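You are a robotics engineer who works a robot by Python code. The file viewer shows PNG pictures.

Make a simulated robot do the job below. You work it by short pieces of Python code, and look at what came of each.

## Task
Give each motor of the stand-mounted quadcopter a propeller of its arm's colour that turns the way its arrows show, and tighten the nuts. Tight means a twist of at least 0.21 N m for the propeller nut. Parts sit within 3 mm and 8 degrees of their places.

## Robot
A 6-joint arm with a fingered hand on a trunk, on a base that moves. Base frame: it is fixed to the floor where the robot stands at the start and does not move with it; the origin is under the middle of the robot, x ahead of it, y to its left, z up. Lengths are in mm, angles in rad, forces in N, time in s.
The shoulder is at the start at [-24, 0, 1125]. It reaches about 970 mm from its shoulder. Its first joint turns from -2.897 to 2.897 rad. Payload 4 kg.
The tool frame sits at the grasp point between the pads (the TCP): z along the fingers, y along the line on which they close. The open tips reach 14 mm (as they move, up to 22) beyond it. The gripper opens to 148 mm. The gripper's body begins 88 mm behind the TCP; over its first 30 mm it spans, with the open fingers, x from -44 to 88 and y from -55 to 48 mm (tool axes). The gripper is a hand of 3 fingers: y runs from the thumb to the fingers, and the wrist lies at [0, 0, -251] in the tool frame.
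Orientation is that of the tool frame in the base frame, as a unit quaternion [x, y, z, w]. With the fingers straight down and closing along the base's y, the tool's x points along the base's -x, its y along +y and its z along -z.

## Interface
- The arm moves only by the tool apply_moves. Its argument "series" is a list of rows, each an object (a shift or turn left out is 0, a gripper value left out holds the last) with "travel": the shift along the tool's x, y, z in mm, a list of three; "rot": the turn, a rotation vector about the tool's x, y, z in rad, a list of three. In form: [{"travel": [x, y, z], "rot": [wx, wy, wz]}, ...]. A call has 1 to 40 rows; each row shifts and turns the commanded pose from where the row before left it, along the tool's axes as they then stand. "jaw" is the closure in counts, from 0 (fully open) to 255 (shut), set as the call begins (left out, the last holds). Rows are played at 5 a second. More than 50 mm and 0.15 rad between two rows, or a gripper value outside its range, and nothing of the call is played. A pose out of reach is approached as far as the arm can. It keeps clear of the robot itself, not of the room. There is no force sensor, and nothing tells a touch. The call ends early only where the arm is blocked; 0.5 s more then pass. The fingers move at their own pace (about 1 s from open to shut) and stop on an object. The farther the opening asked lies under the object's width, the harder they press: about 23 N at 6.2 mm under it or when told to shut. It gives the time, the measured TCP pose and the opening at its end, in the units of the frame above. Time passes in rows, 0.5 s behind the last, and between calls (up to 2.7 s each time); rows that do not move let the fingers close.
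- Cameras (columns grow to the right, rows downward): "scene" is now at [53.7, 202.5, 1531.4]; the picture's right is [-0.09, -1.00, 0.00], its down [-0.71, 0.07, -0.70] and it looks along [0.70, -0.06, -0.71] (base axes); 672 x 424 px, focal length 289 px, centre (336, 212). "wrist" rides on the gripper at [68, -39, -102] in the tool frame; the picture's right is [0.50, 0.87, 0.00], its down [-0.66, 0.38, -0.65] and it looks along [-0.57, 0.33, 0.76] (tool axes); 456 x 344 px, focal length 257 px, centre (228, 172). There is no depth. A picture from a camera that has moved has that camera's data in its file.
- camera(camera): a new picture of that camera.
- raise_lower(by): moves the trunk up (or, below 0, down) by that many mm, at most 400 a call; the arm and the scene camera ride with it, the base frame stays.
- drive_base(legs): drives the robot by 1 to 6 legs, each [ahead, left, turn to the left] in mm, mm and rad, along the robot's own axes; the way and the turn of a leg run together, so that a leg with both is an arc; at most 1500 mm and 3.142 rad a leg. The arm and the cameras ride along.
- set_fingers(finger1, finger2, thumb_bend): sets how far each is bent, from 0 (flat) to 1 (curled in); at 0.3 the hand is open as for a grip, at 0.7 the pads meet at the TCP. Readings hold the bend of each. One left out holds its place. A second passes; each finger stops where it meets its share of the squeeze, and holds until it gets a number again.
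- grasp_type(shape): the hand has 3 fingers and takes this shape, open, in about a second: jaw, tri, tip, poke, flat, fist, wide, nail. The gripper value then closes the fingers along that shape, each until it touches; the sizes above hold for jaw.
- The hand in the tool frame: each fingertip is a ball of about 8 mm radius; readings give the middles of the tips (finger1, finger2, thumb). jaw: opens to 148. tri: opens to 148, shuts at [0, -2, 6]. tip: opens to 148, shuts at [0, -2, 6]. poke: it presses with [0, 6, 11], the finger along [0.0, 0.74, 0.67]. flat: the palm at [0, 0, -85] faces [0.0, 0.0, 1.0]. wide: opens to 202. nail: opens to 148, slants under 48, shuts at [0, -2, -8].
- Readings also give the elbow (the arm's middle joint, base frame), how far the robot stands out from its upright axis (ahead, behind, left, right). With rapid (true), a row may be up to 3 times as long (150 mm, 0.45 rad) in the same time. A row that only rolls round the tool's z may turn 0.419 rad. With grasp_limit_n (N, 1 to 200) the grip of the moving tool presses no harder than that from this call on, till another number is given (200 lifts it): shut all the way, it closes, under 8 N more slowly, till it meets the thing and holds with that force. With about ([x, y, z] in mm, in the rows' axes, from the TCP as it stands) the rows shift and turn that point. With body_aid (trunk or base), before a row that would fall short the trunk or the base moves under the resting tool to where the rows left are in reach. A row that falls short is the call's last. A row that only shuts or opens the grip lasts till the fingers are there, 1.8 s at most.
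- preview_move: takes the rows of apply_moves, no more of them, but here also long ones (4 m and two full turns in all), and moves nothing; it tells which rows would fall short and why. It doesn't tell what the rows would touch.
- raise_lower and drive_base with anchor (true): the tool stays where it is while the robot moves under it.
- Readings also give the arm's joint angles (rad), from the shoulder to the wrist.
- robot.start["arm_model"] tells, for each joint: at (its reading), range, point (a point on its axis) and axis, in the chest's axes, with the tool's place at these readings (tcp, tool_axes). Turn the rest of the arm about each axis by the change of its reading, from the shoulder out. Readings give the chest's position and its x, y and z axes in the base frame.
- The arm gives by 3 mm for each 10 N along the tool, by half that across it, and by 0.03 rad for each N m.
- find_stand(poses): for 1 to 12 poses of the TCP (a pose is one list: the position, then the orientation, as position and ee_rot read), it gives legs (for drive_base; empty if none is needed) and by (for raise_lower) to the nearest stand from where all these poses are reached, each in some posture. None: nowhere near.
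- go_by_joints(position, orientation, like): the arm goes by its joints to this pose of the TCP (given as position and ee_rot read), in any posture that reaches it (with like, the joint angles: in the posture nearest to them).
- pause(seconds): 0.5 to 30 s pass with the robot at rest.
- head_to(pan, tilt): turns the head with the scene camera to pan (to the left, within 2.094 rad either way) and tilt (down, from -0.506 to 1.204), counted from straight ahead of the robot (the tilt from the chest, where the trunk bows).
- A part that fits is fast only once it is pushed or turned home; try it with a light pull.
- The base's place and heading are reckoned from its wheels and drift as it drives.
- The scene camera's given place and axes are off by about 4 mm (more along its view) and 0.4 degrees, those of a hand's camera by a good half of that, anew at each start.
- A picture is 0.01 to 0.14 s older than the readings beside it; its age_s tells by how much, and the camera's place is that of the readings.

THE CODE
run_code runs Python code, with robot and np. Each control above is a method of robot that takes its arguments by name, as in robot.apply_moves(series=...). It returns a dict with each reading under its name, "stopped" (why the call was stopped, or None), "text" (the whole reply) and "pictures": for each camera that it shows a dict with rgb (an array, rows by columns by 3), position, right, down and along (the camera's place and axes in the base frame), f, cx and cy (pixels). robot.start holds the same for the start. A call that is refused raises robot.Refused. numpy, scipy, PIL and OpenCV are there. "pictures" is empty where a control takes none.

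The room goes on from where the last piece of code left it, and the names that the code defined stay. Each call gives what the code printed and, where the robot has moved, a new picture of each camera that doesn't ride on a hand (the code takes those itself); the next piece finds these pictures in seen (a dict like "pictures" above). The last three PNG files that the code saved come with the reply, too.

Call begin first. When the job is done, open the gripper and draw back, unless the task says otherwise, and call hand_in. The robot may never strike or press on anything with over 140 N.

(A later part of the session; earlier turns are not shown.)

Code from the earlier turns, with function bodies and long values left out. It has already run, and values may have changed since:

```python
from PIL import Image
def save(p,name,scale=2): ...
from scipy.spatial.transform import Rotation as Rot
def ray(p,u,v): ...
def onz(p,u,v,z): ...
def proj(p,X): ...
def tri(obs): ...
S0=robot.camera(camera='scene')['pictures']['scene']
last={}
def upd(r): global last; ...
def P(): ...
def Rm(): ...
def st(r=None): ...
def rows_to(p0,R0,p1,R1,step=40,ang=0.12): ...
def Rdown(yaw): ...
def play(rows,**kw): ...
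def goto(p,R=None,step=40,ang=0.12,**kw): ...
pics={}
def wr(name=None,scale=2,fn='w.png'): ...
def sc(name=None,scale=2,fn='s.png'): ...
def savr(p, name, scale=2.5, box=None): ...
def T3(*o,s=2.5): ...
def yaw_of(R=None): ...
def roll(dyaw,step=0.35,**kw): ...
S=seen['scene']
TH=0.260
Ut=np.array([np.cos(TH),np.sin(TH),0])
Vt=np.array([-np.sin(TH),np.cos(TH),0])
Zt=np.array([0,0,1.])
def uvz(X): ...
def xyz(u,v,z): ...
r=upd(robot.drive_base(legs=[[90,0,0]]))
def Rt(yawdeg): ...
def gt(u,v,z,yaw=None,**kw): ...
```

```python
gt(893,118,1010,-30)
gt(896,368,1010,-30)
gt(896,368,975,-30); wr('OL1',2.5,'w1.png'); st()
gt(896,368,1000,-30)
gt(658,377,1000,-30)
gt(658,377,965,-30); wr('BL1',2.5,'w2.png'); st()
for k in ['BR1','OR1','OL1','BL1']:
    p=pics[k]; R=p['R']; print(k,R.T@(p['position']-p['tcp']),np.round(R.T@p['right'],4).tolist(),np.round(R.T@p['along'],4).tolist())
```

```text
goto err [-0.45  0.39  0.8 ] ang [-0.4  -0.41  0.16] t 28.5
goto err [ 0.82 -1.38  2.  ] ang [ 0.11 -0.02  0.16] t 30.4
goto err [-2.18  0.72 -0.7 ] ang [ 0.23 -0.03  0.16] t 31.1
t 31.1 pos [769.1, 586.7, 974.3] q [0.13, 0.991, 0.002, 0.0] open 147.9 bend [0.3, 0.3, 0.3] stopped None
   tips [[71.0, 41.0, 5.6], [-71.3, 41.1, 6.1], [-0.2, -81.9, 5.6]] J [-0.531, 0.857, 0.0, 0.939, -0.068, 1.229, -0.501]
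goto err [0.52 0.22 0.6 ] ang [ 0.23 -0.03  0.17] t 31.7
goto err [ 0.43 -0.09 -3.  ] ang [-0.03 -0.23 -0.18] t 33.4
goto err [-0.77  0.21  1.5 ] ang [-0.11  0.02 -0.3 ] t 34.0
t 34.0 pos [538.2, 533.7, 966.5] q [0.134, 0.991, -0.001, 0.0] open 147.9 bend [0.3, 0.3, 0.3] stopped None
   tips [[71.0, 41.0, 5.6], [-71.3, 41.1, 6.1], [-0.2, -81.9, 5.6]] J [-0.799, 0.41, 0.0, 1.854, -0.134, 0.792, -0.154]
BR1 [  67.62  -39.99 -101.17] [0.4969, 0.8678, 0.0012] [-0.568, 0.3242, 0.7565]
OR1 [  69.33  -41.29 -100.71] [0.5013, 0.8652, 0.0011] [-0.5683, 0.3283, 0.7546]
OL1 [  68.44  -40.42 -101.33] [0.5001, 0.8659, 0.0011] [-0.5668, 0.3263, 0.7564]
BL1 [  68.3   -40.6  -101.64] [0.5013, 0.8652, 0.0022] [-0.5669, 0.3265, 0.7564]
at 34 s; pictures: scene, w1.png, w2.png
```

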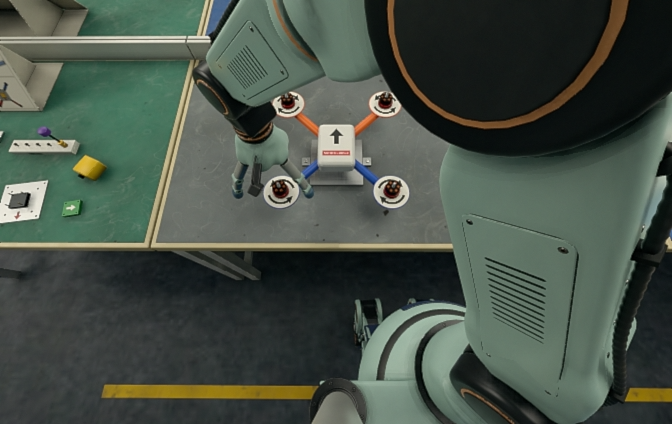

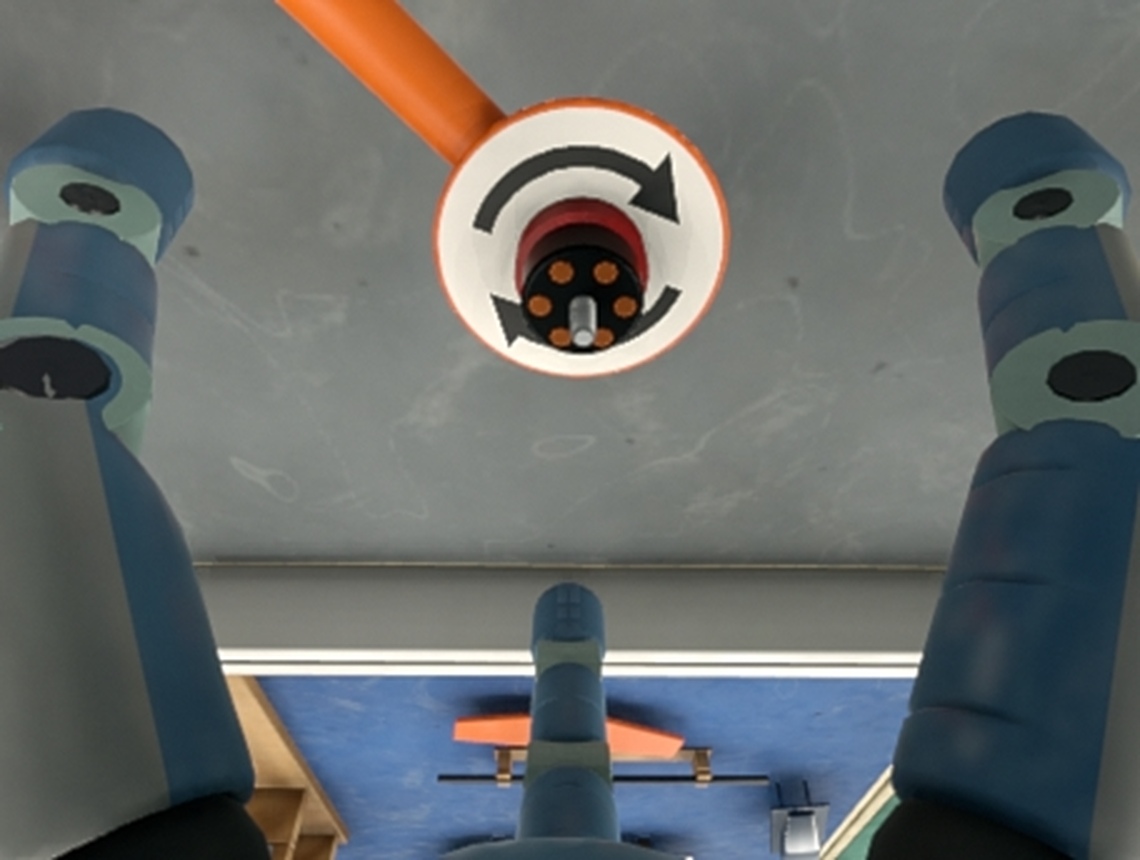

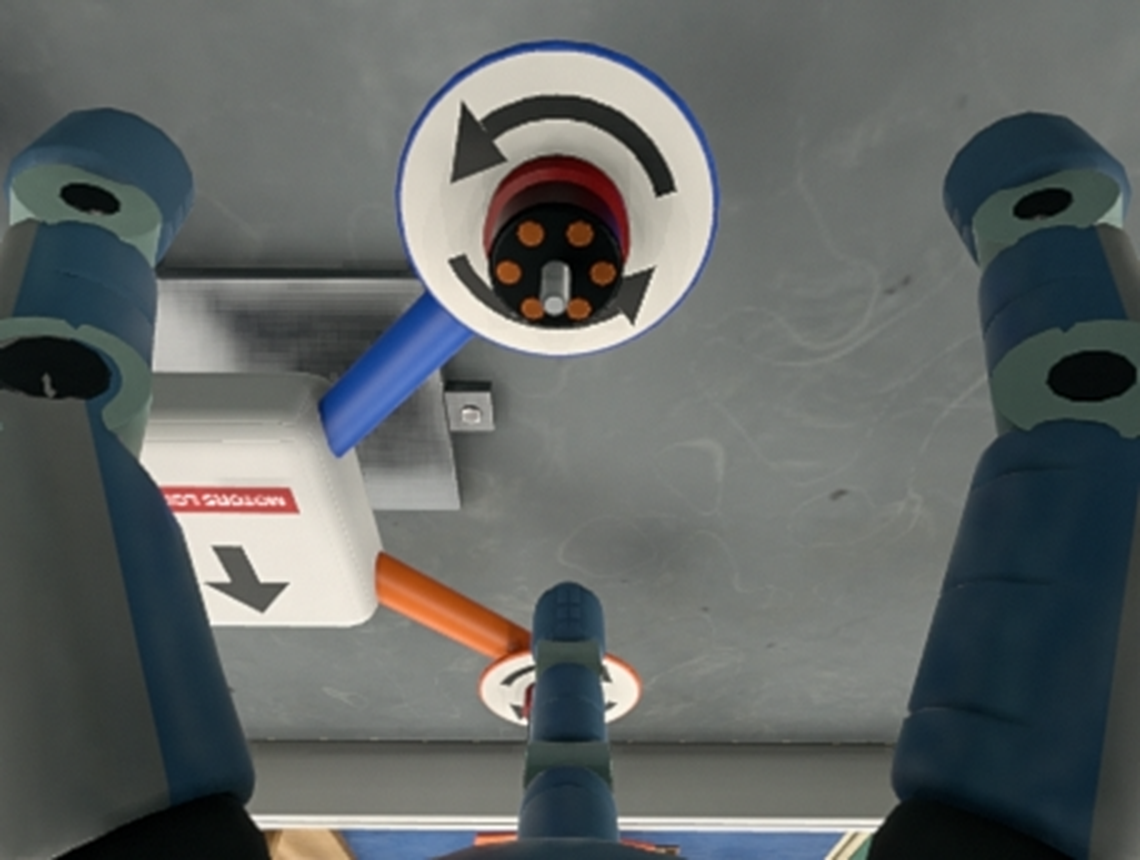

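```python
def rd(tag=''):
    print(tag,last['time_s'],last['position'],last['ee_rot'],last['chest position'])
rd('now')
for i in range(3):
    upd(robot.pause(seconds=0.5)); rd('pause')
for i in range(2):
    play([{}]); rd('zero')
p=wr(fn=None); print(p['position'],Rm().T@(p['position']-P()))
play([{'travel':[0,0,-30]}]); rd('up30')
for i in range(3):
    upd(robot.pause(seconds=0.5)); rd('pause')
play([{'travel':[0,0,30]}]); rd('down30')
for i in range(3):
    upd(robot.pause(seconds=0.5)); rd('pause')
r=robot.camera(camera='wrist'); print(r.keys())
```

```text
now 34.0 [538.2, 533.7, 966.5] [0.134, 0.991, -0.001, 0.0] [262.2, 108.3, 1128.5]
pause 34.5 [538.3, 532.5, 966.1] [0.134, 0.991, -0.002, -0.001] [262.0, 108.1, 1128.5]
pause 35.0 [538.4, 532.6, 966.2] [0.134, 0.991, -0.002, -0.001] [262.0, 108.2, 1128.5]
pause 35.5 [538.4, 532.6, 966.1] [0.134, 0.991, -0.002, -0.001] [262.1, 108.2, 1128.5]
zero 35.7 [538.4, 532.6, 966.1] [0.134, 0.991, -0.002, -0.001] [262.1, 108.2, 1128.5]
zero 36.0 [538.4, 532.6, 966.1] [0.134, 0.991, -0.002, -0.001] [262.1, 108.2, 1128.5]
[ 461.9  512.6 1068.3] [  68.59  -40.03 -101.93]
up30 36.7 [537.4, 533.2, 997.6] [0.133, 0.991, -0.002, -0.001] [262.0, 108.2, 1128.5]
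pause 37.2 [537.3, 533.4, 997.2] [0.134, 0.991, -0.002, -0.001] [262.1, 108.3, 1128.5]
pause 37.7 [537.3, 533.3, 997.1] [0.134, 0.991, -0.002, -0.001] [262.1, 108.2, 1128.5]
pause 38.2 [537.3, 533.3, 997.1] [0.134, 0.991, -0.002, -0.001] [262.1, 108.2, 1128.5]
down30 38.8 [538.0, 532.9, 966.6] [0.134, 0.991, -0.003, 0.0] [262.0, 108.2, 1128.5]
pause 39.3 [538.1, 532.9, 966.8] [0.134, 0.991, -0.002, 0.0] [262.0, 108.1, 1128.5]
pause 39.8 [538.1, 532.9, 966.8] [0.134, 0.991, -0.002, 0.0] [262.0, 108.2, 1128.5]
pause 40.3 [538.1, 532.9, 966.8] [0.134, 0.991, -0.002, 0.0] [262.1, 108.2, 1128.5]
dict_keys(['stopped', 'text', 'taken', 'pictures'])
at 40 s; pictures: scene
```

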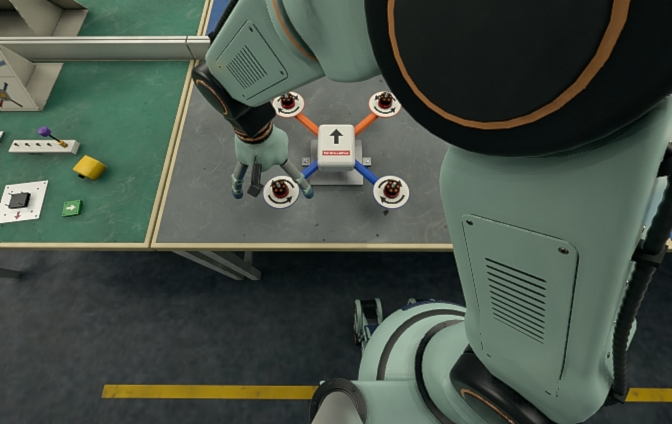

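```python
def settle(t=0.5): return upd(robot.pause(seconds=t))
def wr(name=None,scale=2.5,fn='w.png',wait=True):
    if wait: settle()
    p=robot.camera(camera='wrist')['pictures']['wrist']; p['tcp']=P(); p['R']=Rm(); p['J']=last['joint angles']; p['tips']=np.array(last['fingertips'])
    if name: pics[name]=p
    if fn: save(p,fn,scale)
    return p
def goto(p,R=None,step=40,ang=0.12,quiet=False,**kw):
    p=np.array(p,float); R=Rm() if R is None else R
    r=play(rows_to(P(),Rm(),p,R,step,ang),**kw)
    stp=r['stopped']
    settle()
    if not quiet: print('at',uvz(P()),'err',uvz(P()-p),'ang',np.round(np.degrees(Rot.from_matrix(Rm()@R.T).as_rotvec()),2),'t',last['time_s'])
    return stp
cal=[]
views=[(658,377,950,-30),(658,377,945,20),(658,377,950,70),(658,377,940,-30),(658,377,945,-80),(658,377,950,-130),(658,377,945,-175),(675,390,970,-175),(690,350,960,-110),(620,400,960,-60),(630,350,1000,-30),(658,377,1000,20)]
for u,v,z,y in views:
    gt(u,v,z,y,ang=0.14)
    cal.append(wr(fn=None,wait=False))
def sheet(ps,fn,cols=4,scale=1,box=None):
    ims=[Image.fromarray(p['rgb'].astype(np.uint8)) for p in ps]
    if box: ims=[im.crop(box) for im in ims]
    ims=[im.resize((int(im.width*scale),int(im.height*scale)),Image.BICUBIC) for im in ims]
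    w,h=ims[0].size; rows=(len(ims)+cols-1)//cols
    S=Image.new('RGB',(w*cols,h*rows))
    for i,im in enumerate(ims): S.paste(im,((i%cols)*w,(i//cols)*h))
    S.save(fn)
sheet(cal,'c.png',4,0.8)
```

```text
at [657.21 376.6  949.9 ] err [-0.79 -0.4  -0.1 ] ang [-0.23  0.03  0.28] t 41.4
at [658.85 377.72 943.8 ] err [ 0.85  0.72 -1.2 ] ang [0.07 0.14 0.02] t 43.6
at [658.15 377.8  951.3 ] err [0.15 0.8  1.3 ] ang [ 0.24 -0.09 -0.41] t 46.0
at [658.64 376.53 941.5 ] err [ 0.64 -0.47  1.5 ] ang [-0.08  0.24  0.28] t 49.4
at [657.54 376.31 943.  ] err [-0.46 -0.69 -2.  ] ang [ 0.    0.   -0.24] t 51.8
at [656.92 378.23 949.9 ] err [-1.08  1.23 -0.1 ] ang [0.1  0.06 0.45] t 54.0
at [659.22 376.79 945.8 ] err [ 1.22 -0.21  0.8 ] ang [-0.21 -0.15 -0.2 ] t 56.1
at [673.17 389.95 968.4 ] err [-1.83 -0.05 -1.6 ] ang [ 0.23  0.04 -0.2 ] t 57.5
at [690.35 349.88 959.8 ] err [ 0.35 -0.12 -0.2 ] ang [ 0.08 -0.08  0.16] t 60.3
at [622.68 400.07 960.5 ] err [2.68 0.07 0.5 ] ang [-0.27  0.24  0.07] t 62.5
at [ 627.88  349.22 1000.4 ] err [-2.12 -0.78  0.4 ] ang [-0.36 -0.07 -0.07] t 64.2
at [ 658.66  376.22 1000.7 ] err [ 0.66 -0.78  0.7 ] ang [ 0.14 -0.07  0.13] t 66.4
at 66 s; pictures: scene, c.png
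```

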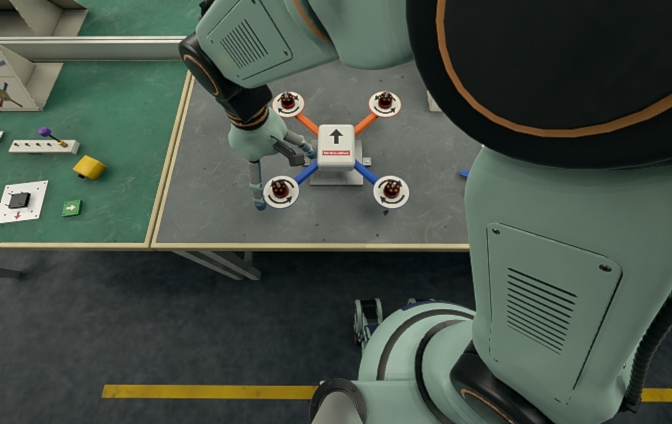

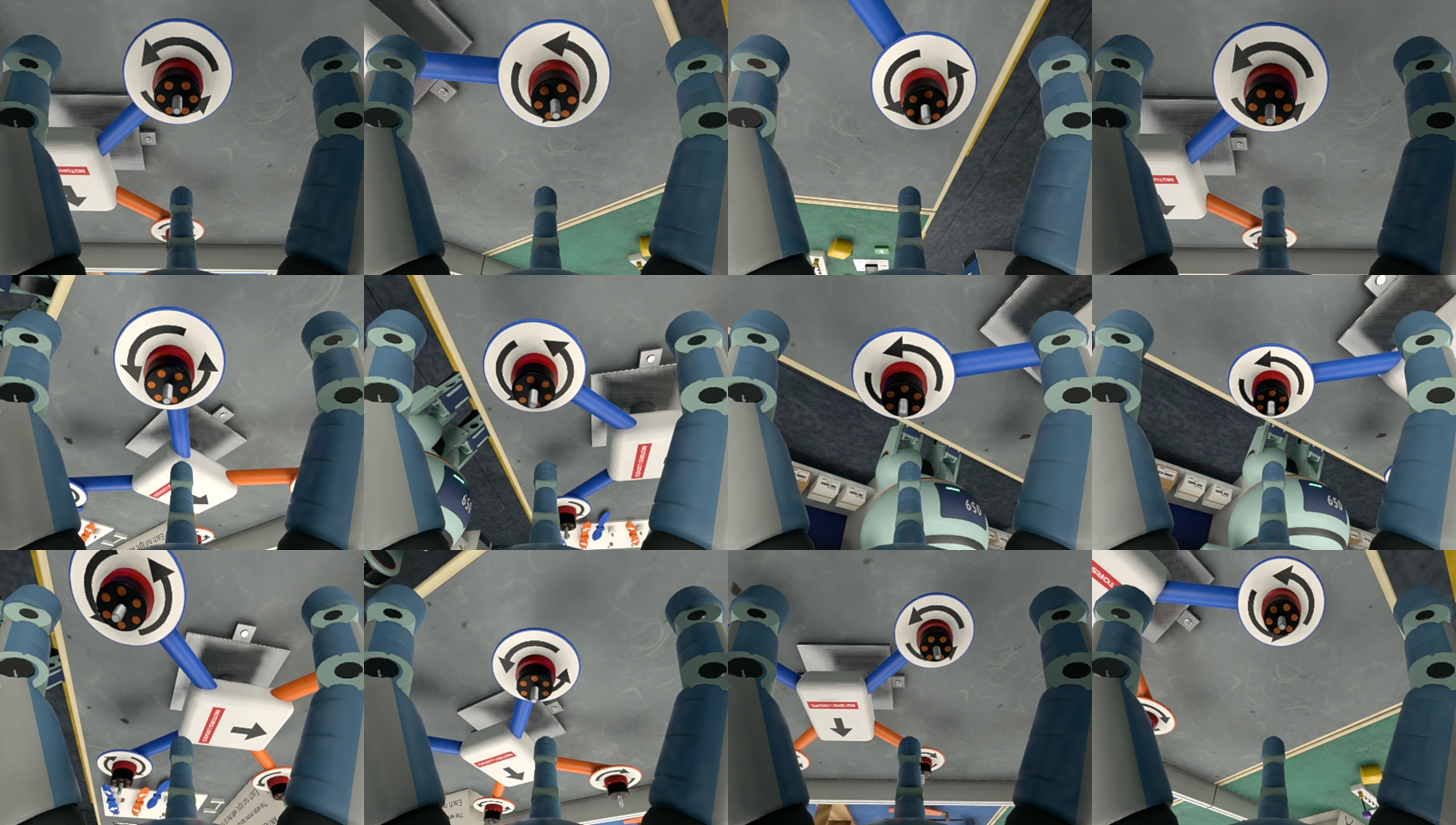

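```python
from scipy.optimize import least_squares
from scipy import ndimage as ndi
def dots(p,C,rad=22):
    img=p['rgb'].astype(float); c=proj(p,C); sc_=p['f']/((C-p['position'])@p['along'])
    R_,G_,B_=img[...,0],img[...,1],img[...,2]
    w=(G_-B_)   # orange vs red/black/grey
    m=(w>16)&(R_>G_*1.35)&(G_>R_*0.33)
    yy,xx=np.mgrid[:img.shape[0],:img.shape[1]]
    m&=np.hypot(xx-c[0],yy-c[1])<rad*sc_
    lab,n=ndi.label(m); out=[]
    for i in range(1,n+1):
        mm=lab==i
        if mm.sum()<0.25*np.pi*(2.3*sc_)**2 or mm.sum()>2*np.pi*(2.6*sc_)**2: continue
        md=ndi.binary_dilation(mm); ww=np.clip(R_-B_,0,None)*md
        out.append([(xx*ww).sum()/ww.sum()+0.5,(yy*ww).sum()/ww.sum()+0.5,mm.sum()])
    out=np.array(out)
    if len(out): out=out[out[:,2]>0.68*np.percentile(out[:,2],70)]
    return out
X,_=T3((pics['BL1'],555,270),(S0,195*2.5,255*2.5)); print(uvz(X))
C0=xyz(656,380,918)
D=[dots(p,C0) for p in cal]
for p,d in zip(cal,D):
    print(len(d),np.round([uvz(onz(p,a,b,918))[:2] for a,b,_ in d],1).tolist())
```

```text
[656.98 372.86 910.14]
6 [[644.3, 367.4], [644.4, 379.3], [654.5, 361.3], [654.8, 385.2], [664.9, 366.8], [665.1, 379.3]]
6 [[641.6, 375.2], [652.3, 368.9], [641.7, 387.3], [662.5, 374.9], [652.2, 393.3], [663.2, 386.8]]
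5 [[644.8, 371.0], [655.8, 377.2], [635.2, 377.5], [655.9, 389.3], [635.2, 389.5]]
6 [[646.5, 367.1], [646.6, 379.1], [656.9, 360.9], [657.2, 385.2], [667.4, 366.5], [667.6, 379.2]]
4 [[640.7, 372.5], [651.2, 378.4], [661.4, 372.3], [661.8, 360.5]]
4 [[645.5, 376.4], [656.1, 370.3], [635.7, 370.7], [655.9, 358.3]]
3 [[650.4, 373.7], [640.2, 379.9], [650.3, 361.8]]
3 [[649.9, 372.9], [639.6, 379.0], [649.7, 361.1]]
3 [[644.3, 379.8], [654.5, 373.5], [654.3, 361.7]]
4 [[646.6, 373.2], [647.0, 361.9], [657.0, 379.0], [667.3, 372.9]]
5 [[644.7, 368.5], [644.9, 380.3], [654.8, 362.4], [655.1, 386.1], [665.1, 368.2]]
6 [[641.0, 374.2], [651.1, 368.0], [641.1, 385.9], [661.2, 373.9], [651.3, 391.7], [661.5, 385.7]]
at 66 s; pictures: none, as the robot has not moved
```

```python
def corr(p,c):
    # c: translation (cam axes) + rotvec (cam axes)
    M=np.array([p['right'],p['down'],p['along']]).T
    U_,_,V_=np.linalg.svd(M); M=U_@V_
    M2=M@Rot.from_rotvec(c[3:6]).as_matrix()
    q=dict(p); q['position']=p['position']+M@c[:3]; q['right'],q['down'],q['along']=M2.T
    if len(c)>6: q['f']=p['f']*(1+c[6])
    return q
def ring(C,r,ph): 
    a=ph+np.arange(6)*np.pi/3
    return C+r*(np.cos(a)[:,None]*Ut+np.sin(a)[:,None]*Vt)
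def projN(p,X):
    d=X-p['position']; z=d@p['along']
    return np.stack([p['cx']+p['f']*(d@p['right'])/z,p['cy']+p['f']*(d@p['down'])/z],-1)
# association
Cs=[(654.7,373.2),(652.3,381),(645.4,383.3),(657,373),(651.3,366.4),(645.7,364.3),(640,367.8),(639.5,367),(644,367.7),(657,367),(655,374.2),(651.2,379.9)]
IDX=[]
for p,d,c in zip(cal,D,Cs):
    a=[]
    for x,y,_ in d:
        w=uvz(onz(p,x,y,918))[:2]-c
        a.append(int(np.round((np.arctan2(w[1],w[0])-np.pi/6)/(np.pi/3)))%6)
    IDX.append(a)
def res(x,full=False):
    c=x[:6];C=x[6:9];out=[]
    X=ring(C,x[9],x[10])
    for p,d,ix in zip(cal,D,IDX):
        out.append((projN(corr(p,c),X[ix])-d[:,:2]))
    if full: return out
    return np.concatenate([o.ravel() for o in out]+[c[:3]/2.5*0.7,c[3:]/0.005*0.7])
f=least_squares(res,np.r_[np.zeros(6),xyz(650,372,912),12,np.pi/6])
print(f.x[:3],np.degrees(f.x[3:6]),uvz(f.x[6:9]),f.x[9],np.degrees(f.x[10]))
for o in res(f.x,True): print(o.mean(0),o.std(0))
CAL=f.x[:6].copy()
```

```text
[ 0.85  0.53 -2.82] [ 0.05 -0.26  0.04] [647.39 373.87 931.76] 10.965283334061848 29.021708266070846
[0.23 1.39] [0.28 0.05]
[-0.95 -0.45] [0.41 0.12]
[ 0.79 -1.22] [0.42 0.14]
[ 0.81 -1.56] [0.31 0.16]
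[1.55 1.68] [0.44 0.14]
[-1.54  0.01] [0.35 0.08]
[-2.2   1.29] [0.09 0.06]
[-1.87  0.22] [0.08 0.05]
[1.56 0.72] [0.06 0.2 ]
[-0.03 -0.22] [0.47 0.1 ]
[1.53 0.68] [0.12 0.07]
[-0.92 -1.05] [0.08 0.06]
at 66 s; pictures: none, as the robot has not moved
```

```python
gt(640,250,1080,-30)
tab={}
for shp in ['nail','tip','jaw']:
    upd(robot.grasp_type(shape=shp)); tab[shp]=[]
    ims=[]
    for j in [0,100,150,170,185,200,215,230,245,255]:
        play([{}]*3,jaw=j)
        tab[shp].append((j,last['opening'],last['bend'],last['fingertips']))
        print(shp,j,last['opening'],last['bend'],last['fingertips'])
        if j in (170,200,230,255): ims.append(wr(fn=None,wait=False))
    if shp=='nail': scn=sc(fn=None)
    pics['sh_'+shp]=ims
    play([{}]*3,jaw=0)
sheet(pics['sh_nail']+pics['sh_tip']+pics['sh_jaw'],'c.png',4,0.9)
save(scn,'s.png',2)
```

```text
at [ 639.56  251.54 1080.8 ] err [-0.44  1.54  0.8 ] ang [ 0.21 -0.14  0.04] t 69.0
nail 0 147.9 [0.3, 0.3, 0.3] [[71.0, 41.0, 5.6], [-71.3, 41.1, 6.1], [-0.2, -81.9, 5.6]]
nail 100 88.8 [0.46, 0.46, 0.46] [[45.8, 26.6, 6.4], [-45.0, 25.7, 6.0], [0.1, -53.0, 6.1]]
nail 150 60.1 [0.55, 0.55, 0.46] [[33.4, 18.7, -0.4], [-33.3, 18.8, -1.1], [-0.5, -37.0, 0.1]]
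nail 170 49.2 [0.61, 0.6, 0.49] [[28.1, 16.4, -8.3], [-27.7, 16.3, -7.8], [-0.3, -32.1, -7.0]]
nail 185 39.4 [0.63, 0.64, 0.52] [[24.1, 14.0, -8.3], [-24.3, 14.4, -8.8], [0.0, -28.4, -8.4]]
nail 200 30.6 [0.66, 0.66, 0.55] [[21.0, 11.9, -8.6], [-21.6, 12.6, -7.6], [1.0, -24.5, -8.3]]
nail 215 22.0 [0.69, 0.7, 0.57] [[16.6, 9.7, -7.9], [-16.0, 9.4, -8.0], [-0.1, -20.3, -8.5]]
nail 230 13.2 [0.72, 0.72, 0.6] [[10.9, 7.0, -8.8], [-14.0, 7.9, -9.0], [-0.7, -15.1, -7.8]]
nail 245 6.4 [0.74, 0.73, 0.62] [[8.5, 4.3, -9.1], [-9.2, 4.9, -7.3], [-0.2, -11.3, -8.9]]
nail 255 0.1 [0.75, 0.75, 0.84] [[5.2, 3.6, -9.1], [-5.3, 3.0, -8.4], [0.4, -5.8, -9.2]]
tip 0 147.7 [0.3, 0.3, 0.3] [[71.0, 41.0, 6.1], [-71.8, 41.3, 6.2], [0.1, -82.6, 5.8]]
tip 100 90.9 [0.46, 0.46, 0.45] [[46.2, 26.1, 5.5], [-45.0, 25.6, 5.8], [0.5, -52.7, 5.5]]
tip 150 60.0 [0.54, 0.54, 0.54] [[33.4, 19.8, 6.0], [-32.8, 19.3, 6.3], [0.1, -38.0, 6.1]]
tip 170 49.0 [0.57, 0.57, 0.57] [[27.1, 16.5, 6.0], [-28.2, 15.2, 6.1], [0.2, -31.2, 6.6]]
tip 185 40.5 [0.59, 0.59, 0.59] [[24.0, 14.4, 5.9], [-24.3, 14.2, 5.9], [-0.2, -27.9, 5.8]]
tip 200 31.4 [0.61, 0.62, 0.62] [[20.8, 12.1, 5.8], [-20.2, 11.4, 6.4], [0.2, -24.4, 6.2]]
tip 215 23.9 [0.64, 0.64, 0.63] [[16.6, 10.0, 6.0], [-15.7, 9.5, 6.0], [0.2, -19.2, 6.1]]
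tip 230 14.8 [0.67, 0.67, 0.66] [[12.9, 5.9, 5.8], [-13.1, 7.0, 6.5], [-0.5, -16.1, 6.5]]
tip 245 5.3 [0.68, 0.68, 0.68] [[8.8, 6.6, 5.6], [-9.1, 6.4, 6.2], [-0.7, -11.0, 6.7]]
tip 255 0.0 [0.71, 0.71, 0.7] [[5.0, 2.7, 6.3], [-4.8, 3.2, 5.5], [0.1, -4.3, 5.7]]
jaw 0 147.1 [0.3, 0.3, 0.31] [[71.2, 41.0, 5.8], [-70.4, 41.6, 5.0], [-0.4, -81.6, 6.5]]
jaw 100 91.9 [0.46, 0.46, 0.45] [[45.9, 26.5, 5.6], [-45.5, 26.2, 5.9], [-0.1, -53.7, 6.2]]
jaw 150 59.8 [0.54, 0.54, 0.54] [[33.2, 19.1, 6.1], [-32.7, 19.0, 5.6], [-0.1, -39.2, 5.7]]
jaw 170 48.1 [0.57, 0.57, 0.57] [[27.5, 15.8, 6.0], [-28.7, 16.1, 6.2], [0.7, -31.2, 6.0]]
jaw 185 41.4 [0.59, 0.6, 0.59] [[24.1, 14.4, 6.3], [-24.2, 14.0, 5.1], [0.1, -27.8, 6.1]]
jaw 200 32.8 [0.62, 0.62, 0.61] [[19.6, 12.1, 5.3], [-20.1, 12.2, 4.9], [-0.2, -23.6, 6.0]]
jaw 215 23.5 [0.64, 0.64, 0.64] [[16.8, 9.6, 5.4], [-17.0, 9.2, 6.6], [-0.1, -18.7, 6.2]]
jaw 230 14.6 [0.67, 0.66, 0.66] [[13.0, 7.0, 6.3], [-13.1, 7.4, 5.7], [-0.3, -14.7, 6.3]]
jaw 245 5.5 [0.69, 0.69, 0.69] [[10.4, 4.6, 5.1], [-8.6, 4.8, 6.3], [-0.1, -10.8, 5.8]]
jaw 255 0.0 [0.71, 0.71, 0.7] [[5.1, 4.2, 6.4], [-5.6, 4.2, 5.7], [0.1, -5.0, 5.5]]
at 116 s; pictures: scene, c.png, s.png
```

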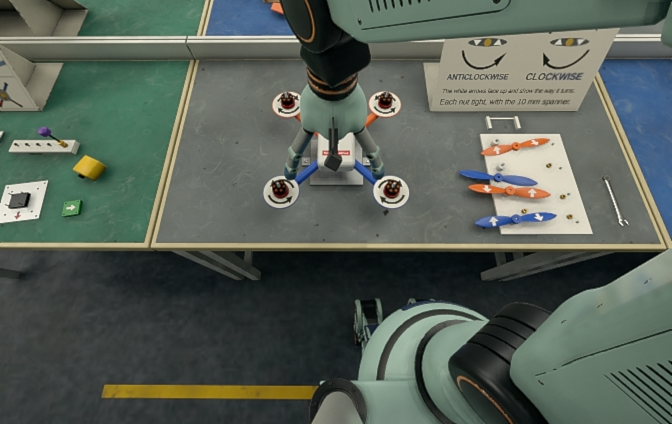

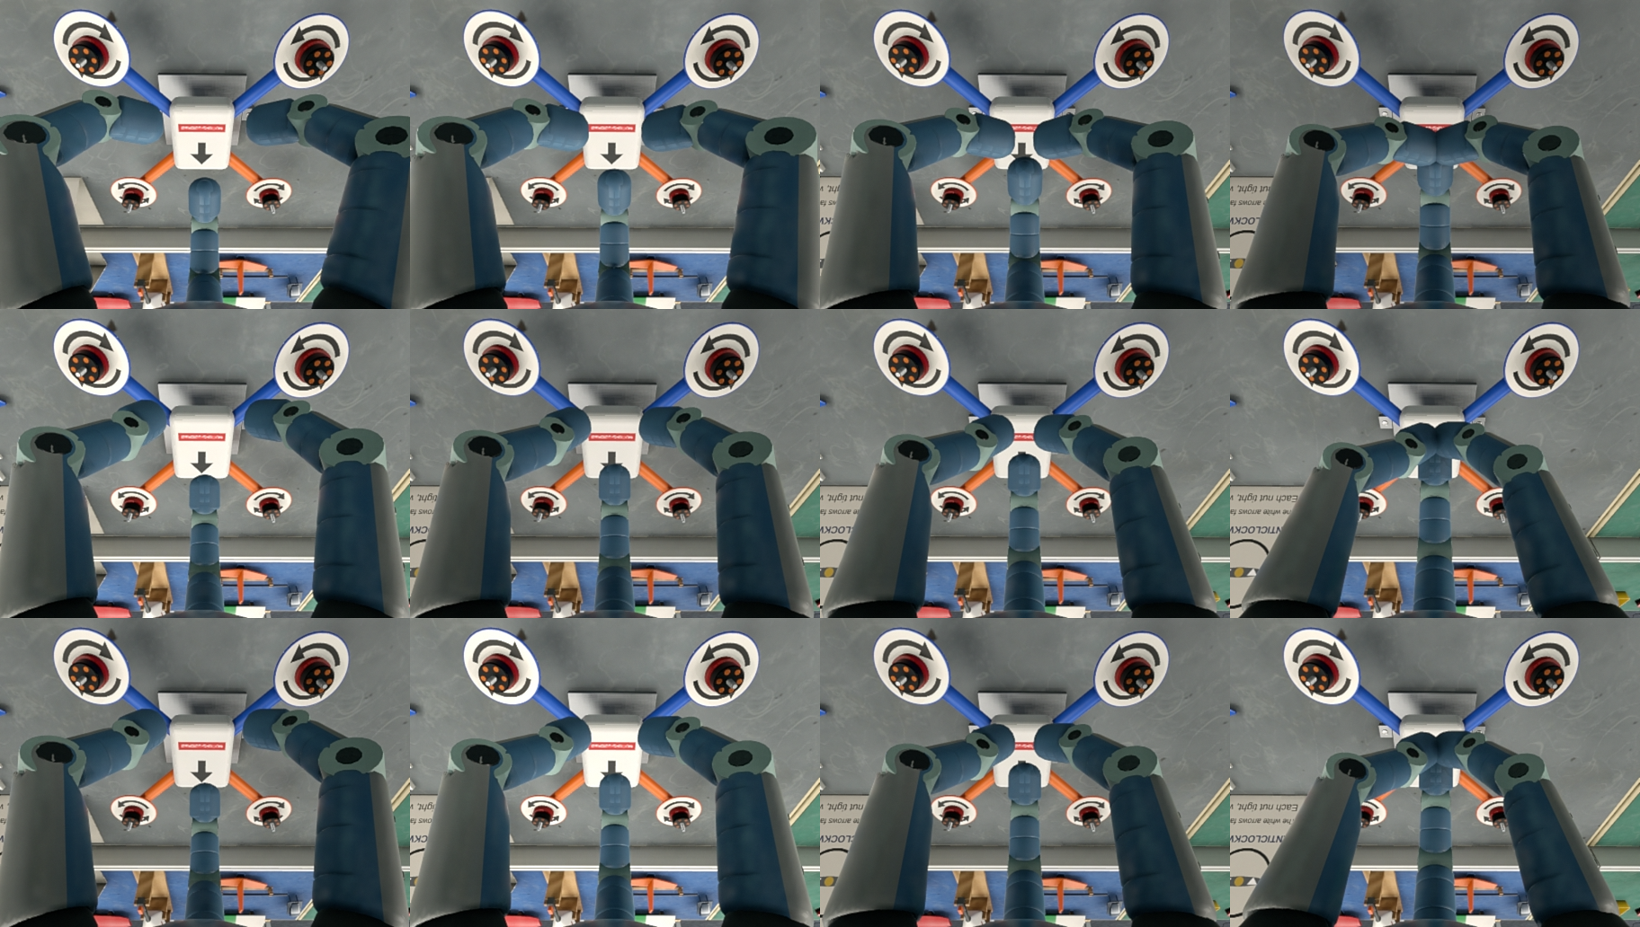

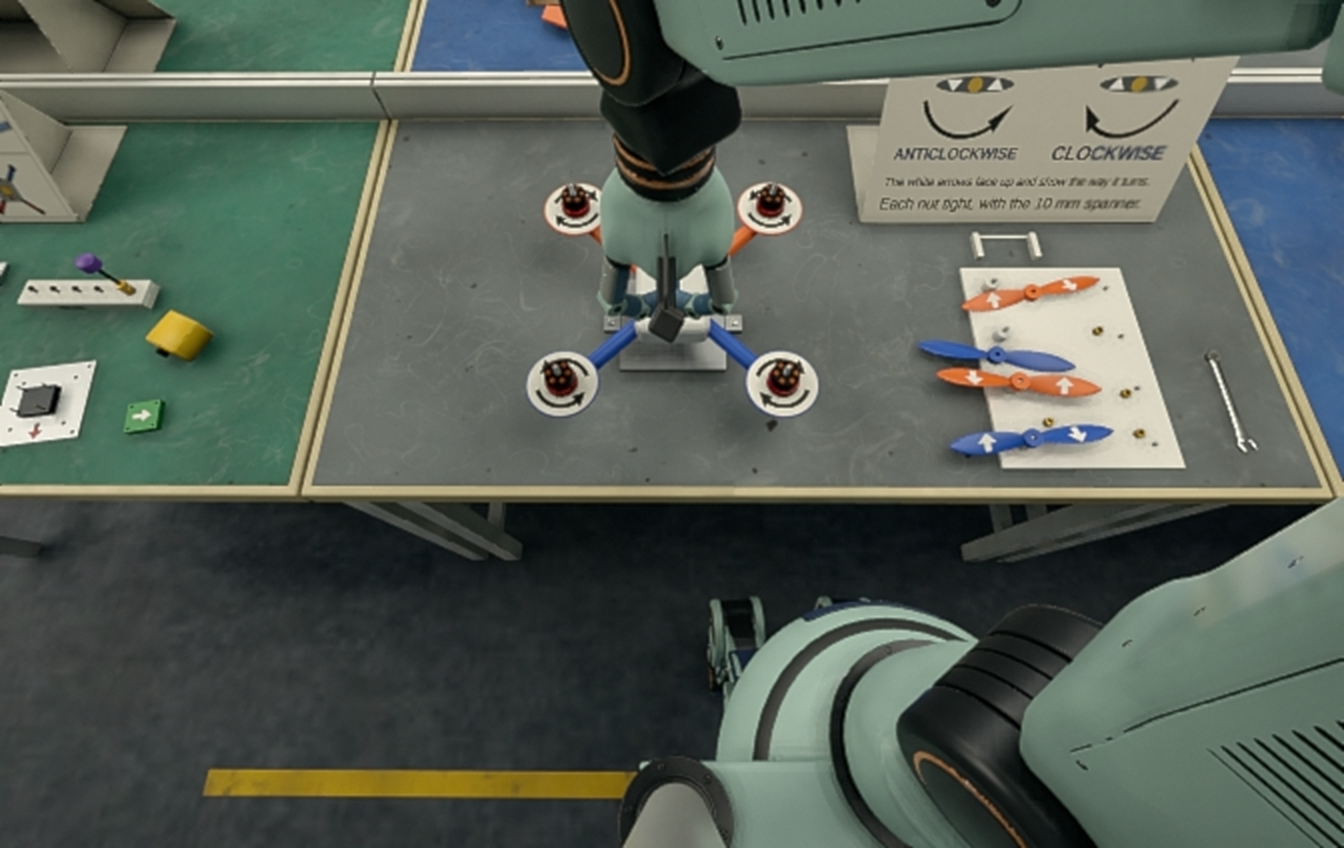

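```python
sheet(pics['sh_nail'][:3]+[pics['sh_tip'][1]],'c.png',2,4,box=(128,85,328,245))
gt(640,-300,1000,-30)
gt(640,-330,900,-30); wr('n_a',3,'w1.png')
gt(640,-330,900,-120,ang=0.14); wr('n_b',3,'w2.png')
```

```text
at [ 638.22 -299.64 1000.8 ] err [-1.78  0.36  0.8 ] ang [-0.21  0.14 -0.07] t 119.8
at [ 640.01 -328.68  899.1 ] err [ 0.01  1.32 -0.9 ] ang [ 0.21 -0.14 -0.3 ] t 121.3
at [ 639.91 -331.03  900.8 ] err [-0.09 -1.03  0.8 ] ang [-0.34 -0.12  0.31] t 125.0
at 126 s; pictures: scene, c.png, w1.png, w2.png
```

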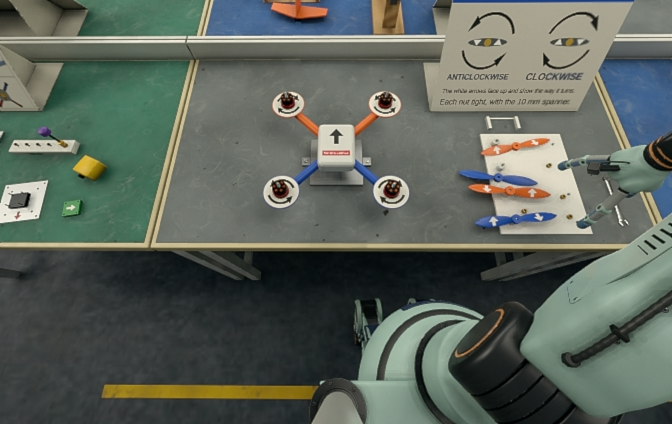

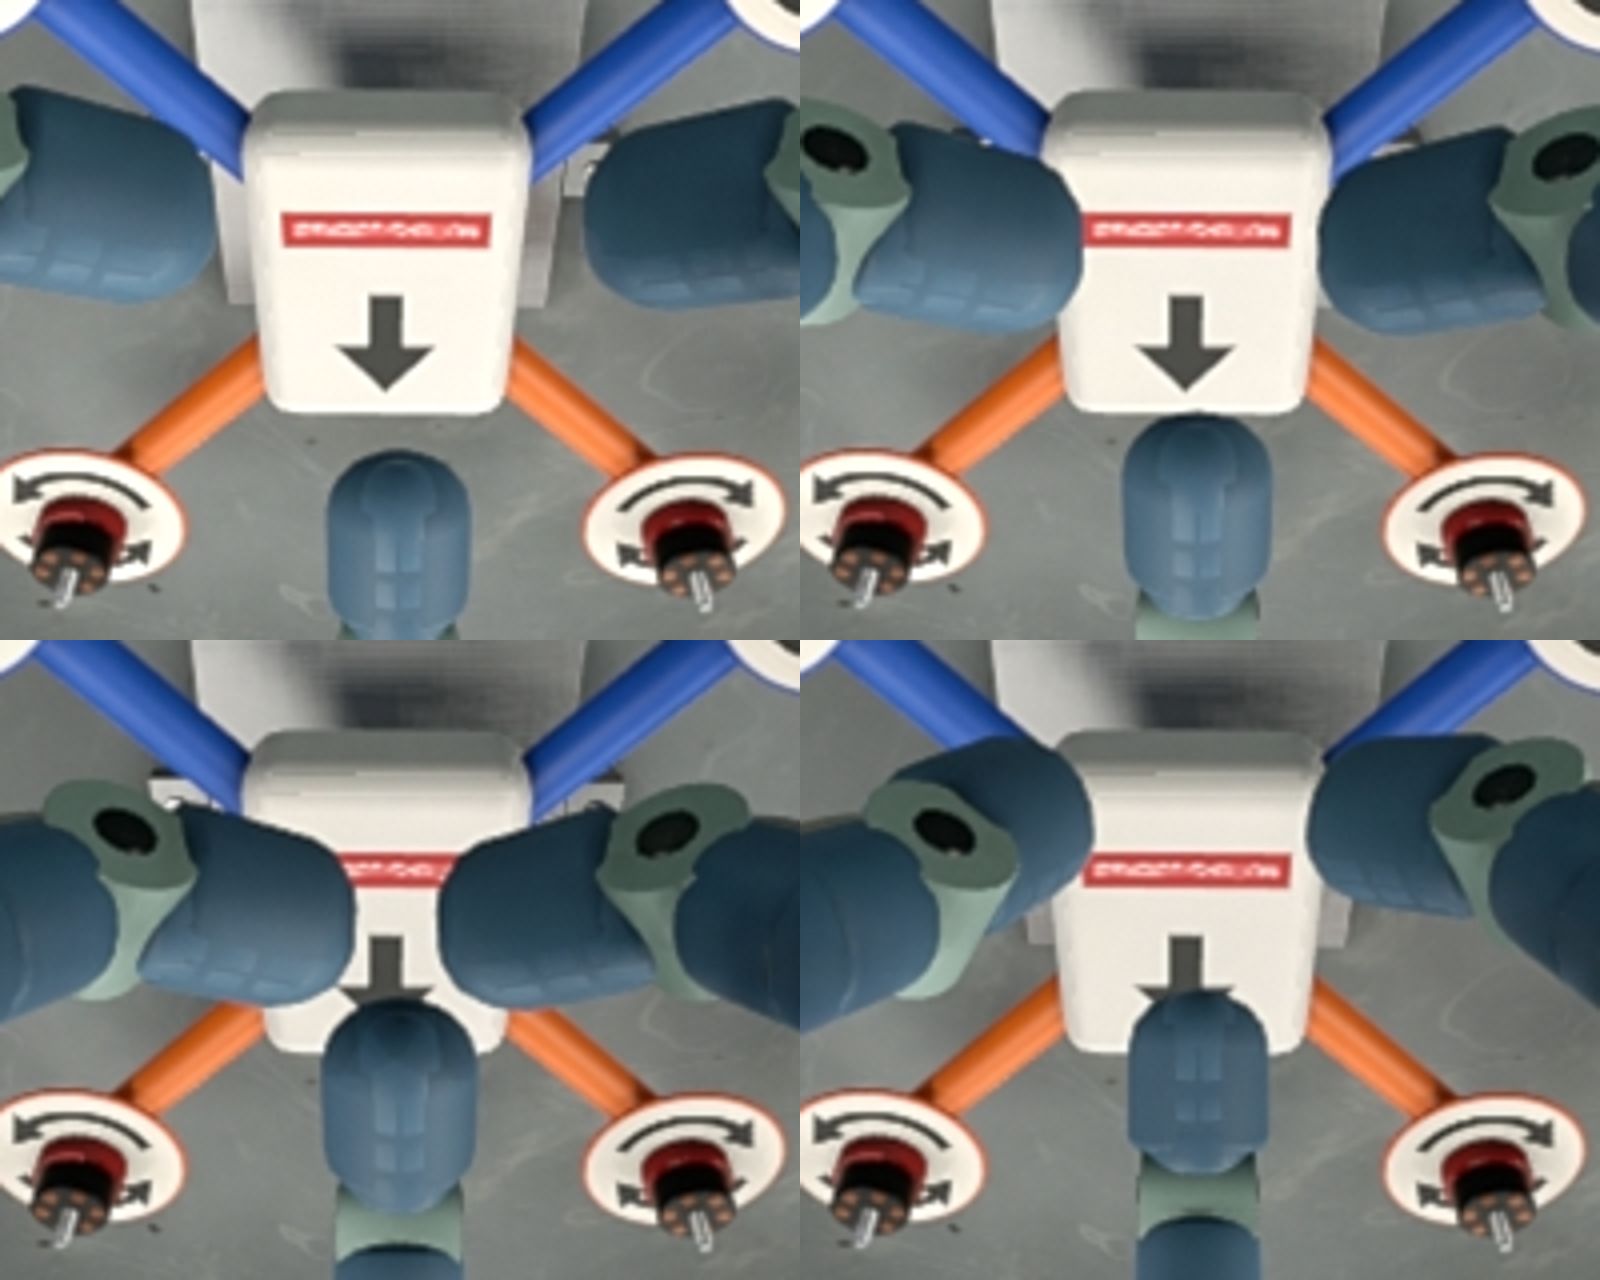

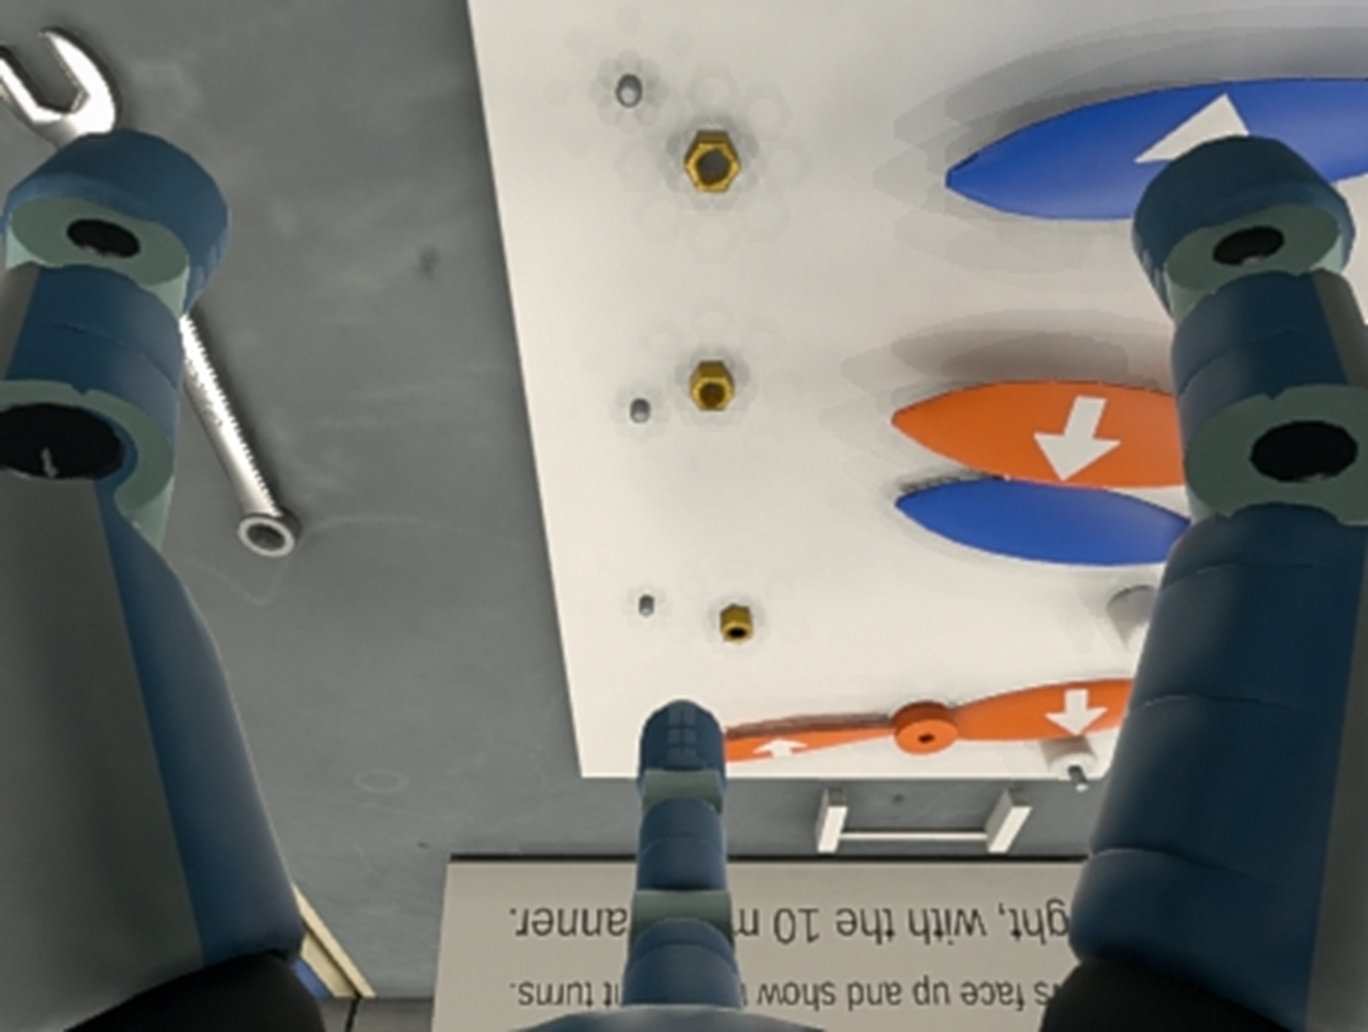

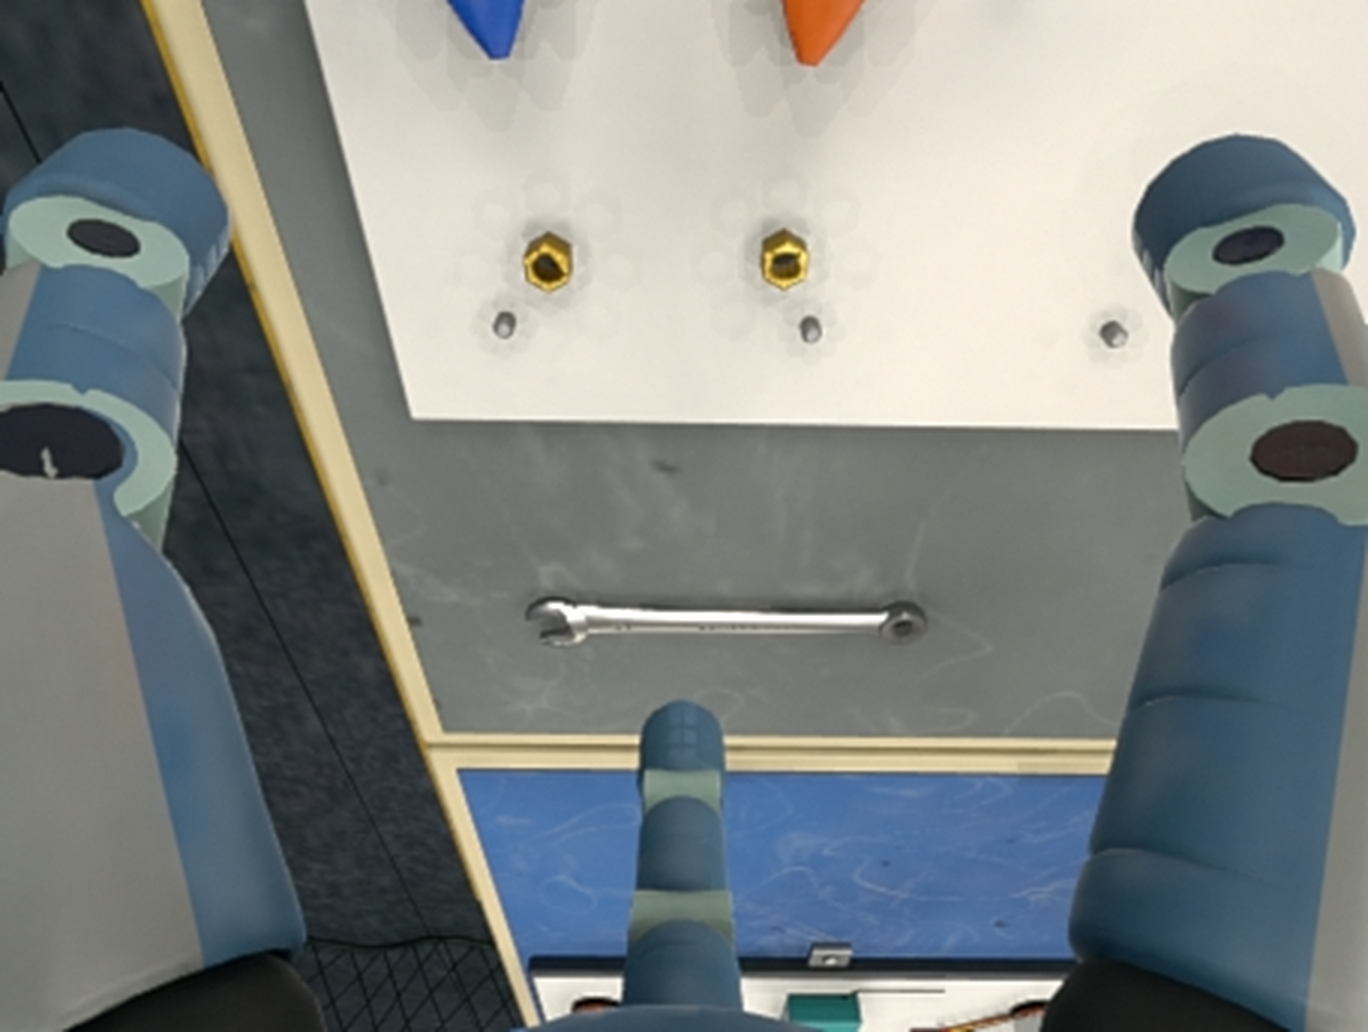

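```python
gt(640,-300,930,-120)
gt(610,-185,930,-120); gt(610,-185,890,-120); wr('h_a',3,'w1.png')
gt(620,-185,890,-30,ang=0.14); wr('h_b',3,'w2.png')
gt(690,-185,890,-30); wr('h_c',3,'w3.png')
```

```text
at [ 640.53 -300.67  929.8 ] err [ 0.53 -0.67 -0.2 ] ang [ 0.25  0.05 -0.17] t 126.9
at [ 609.52 -185.43  930.6 ] err [-0.48 -0.43  0.6 ] ang [ 0.25  0.05 -0.17] t 128.4
at [ 611.29 -184.97  890.8 ] err [1.29 0.03 0.8 ] ang [-0.18 -0.14  0.31] t 129.7
at [ 618.86 -183.36  888.  ] err [-1.14  1.64 -2.  ] ang [-0.2   0.26 -0.3 ] t 133.5
at [ 690.52 -184.32  892.2 ] err [0.52 0.68 2.2 ] ang [-0.13 -0.1  -0.07] t 135.3
at 136 s; pictures: scene, w1.png, w2.png, w3.png
```

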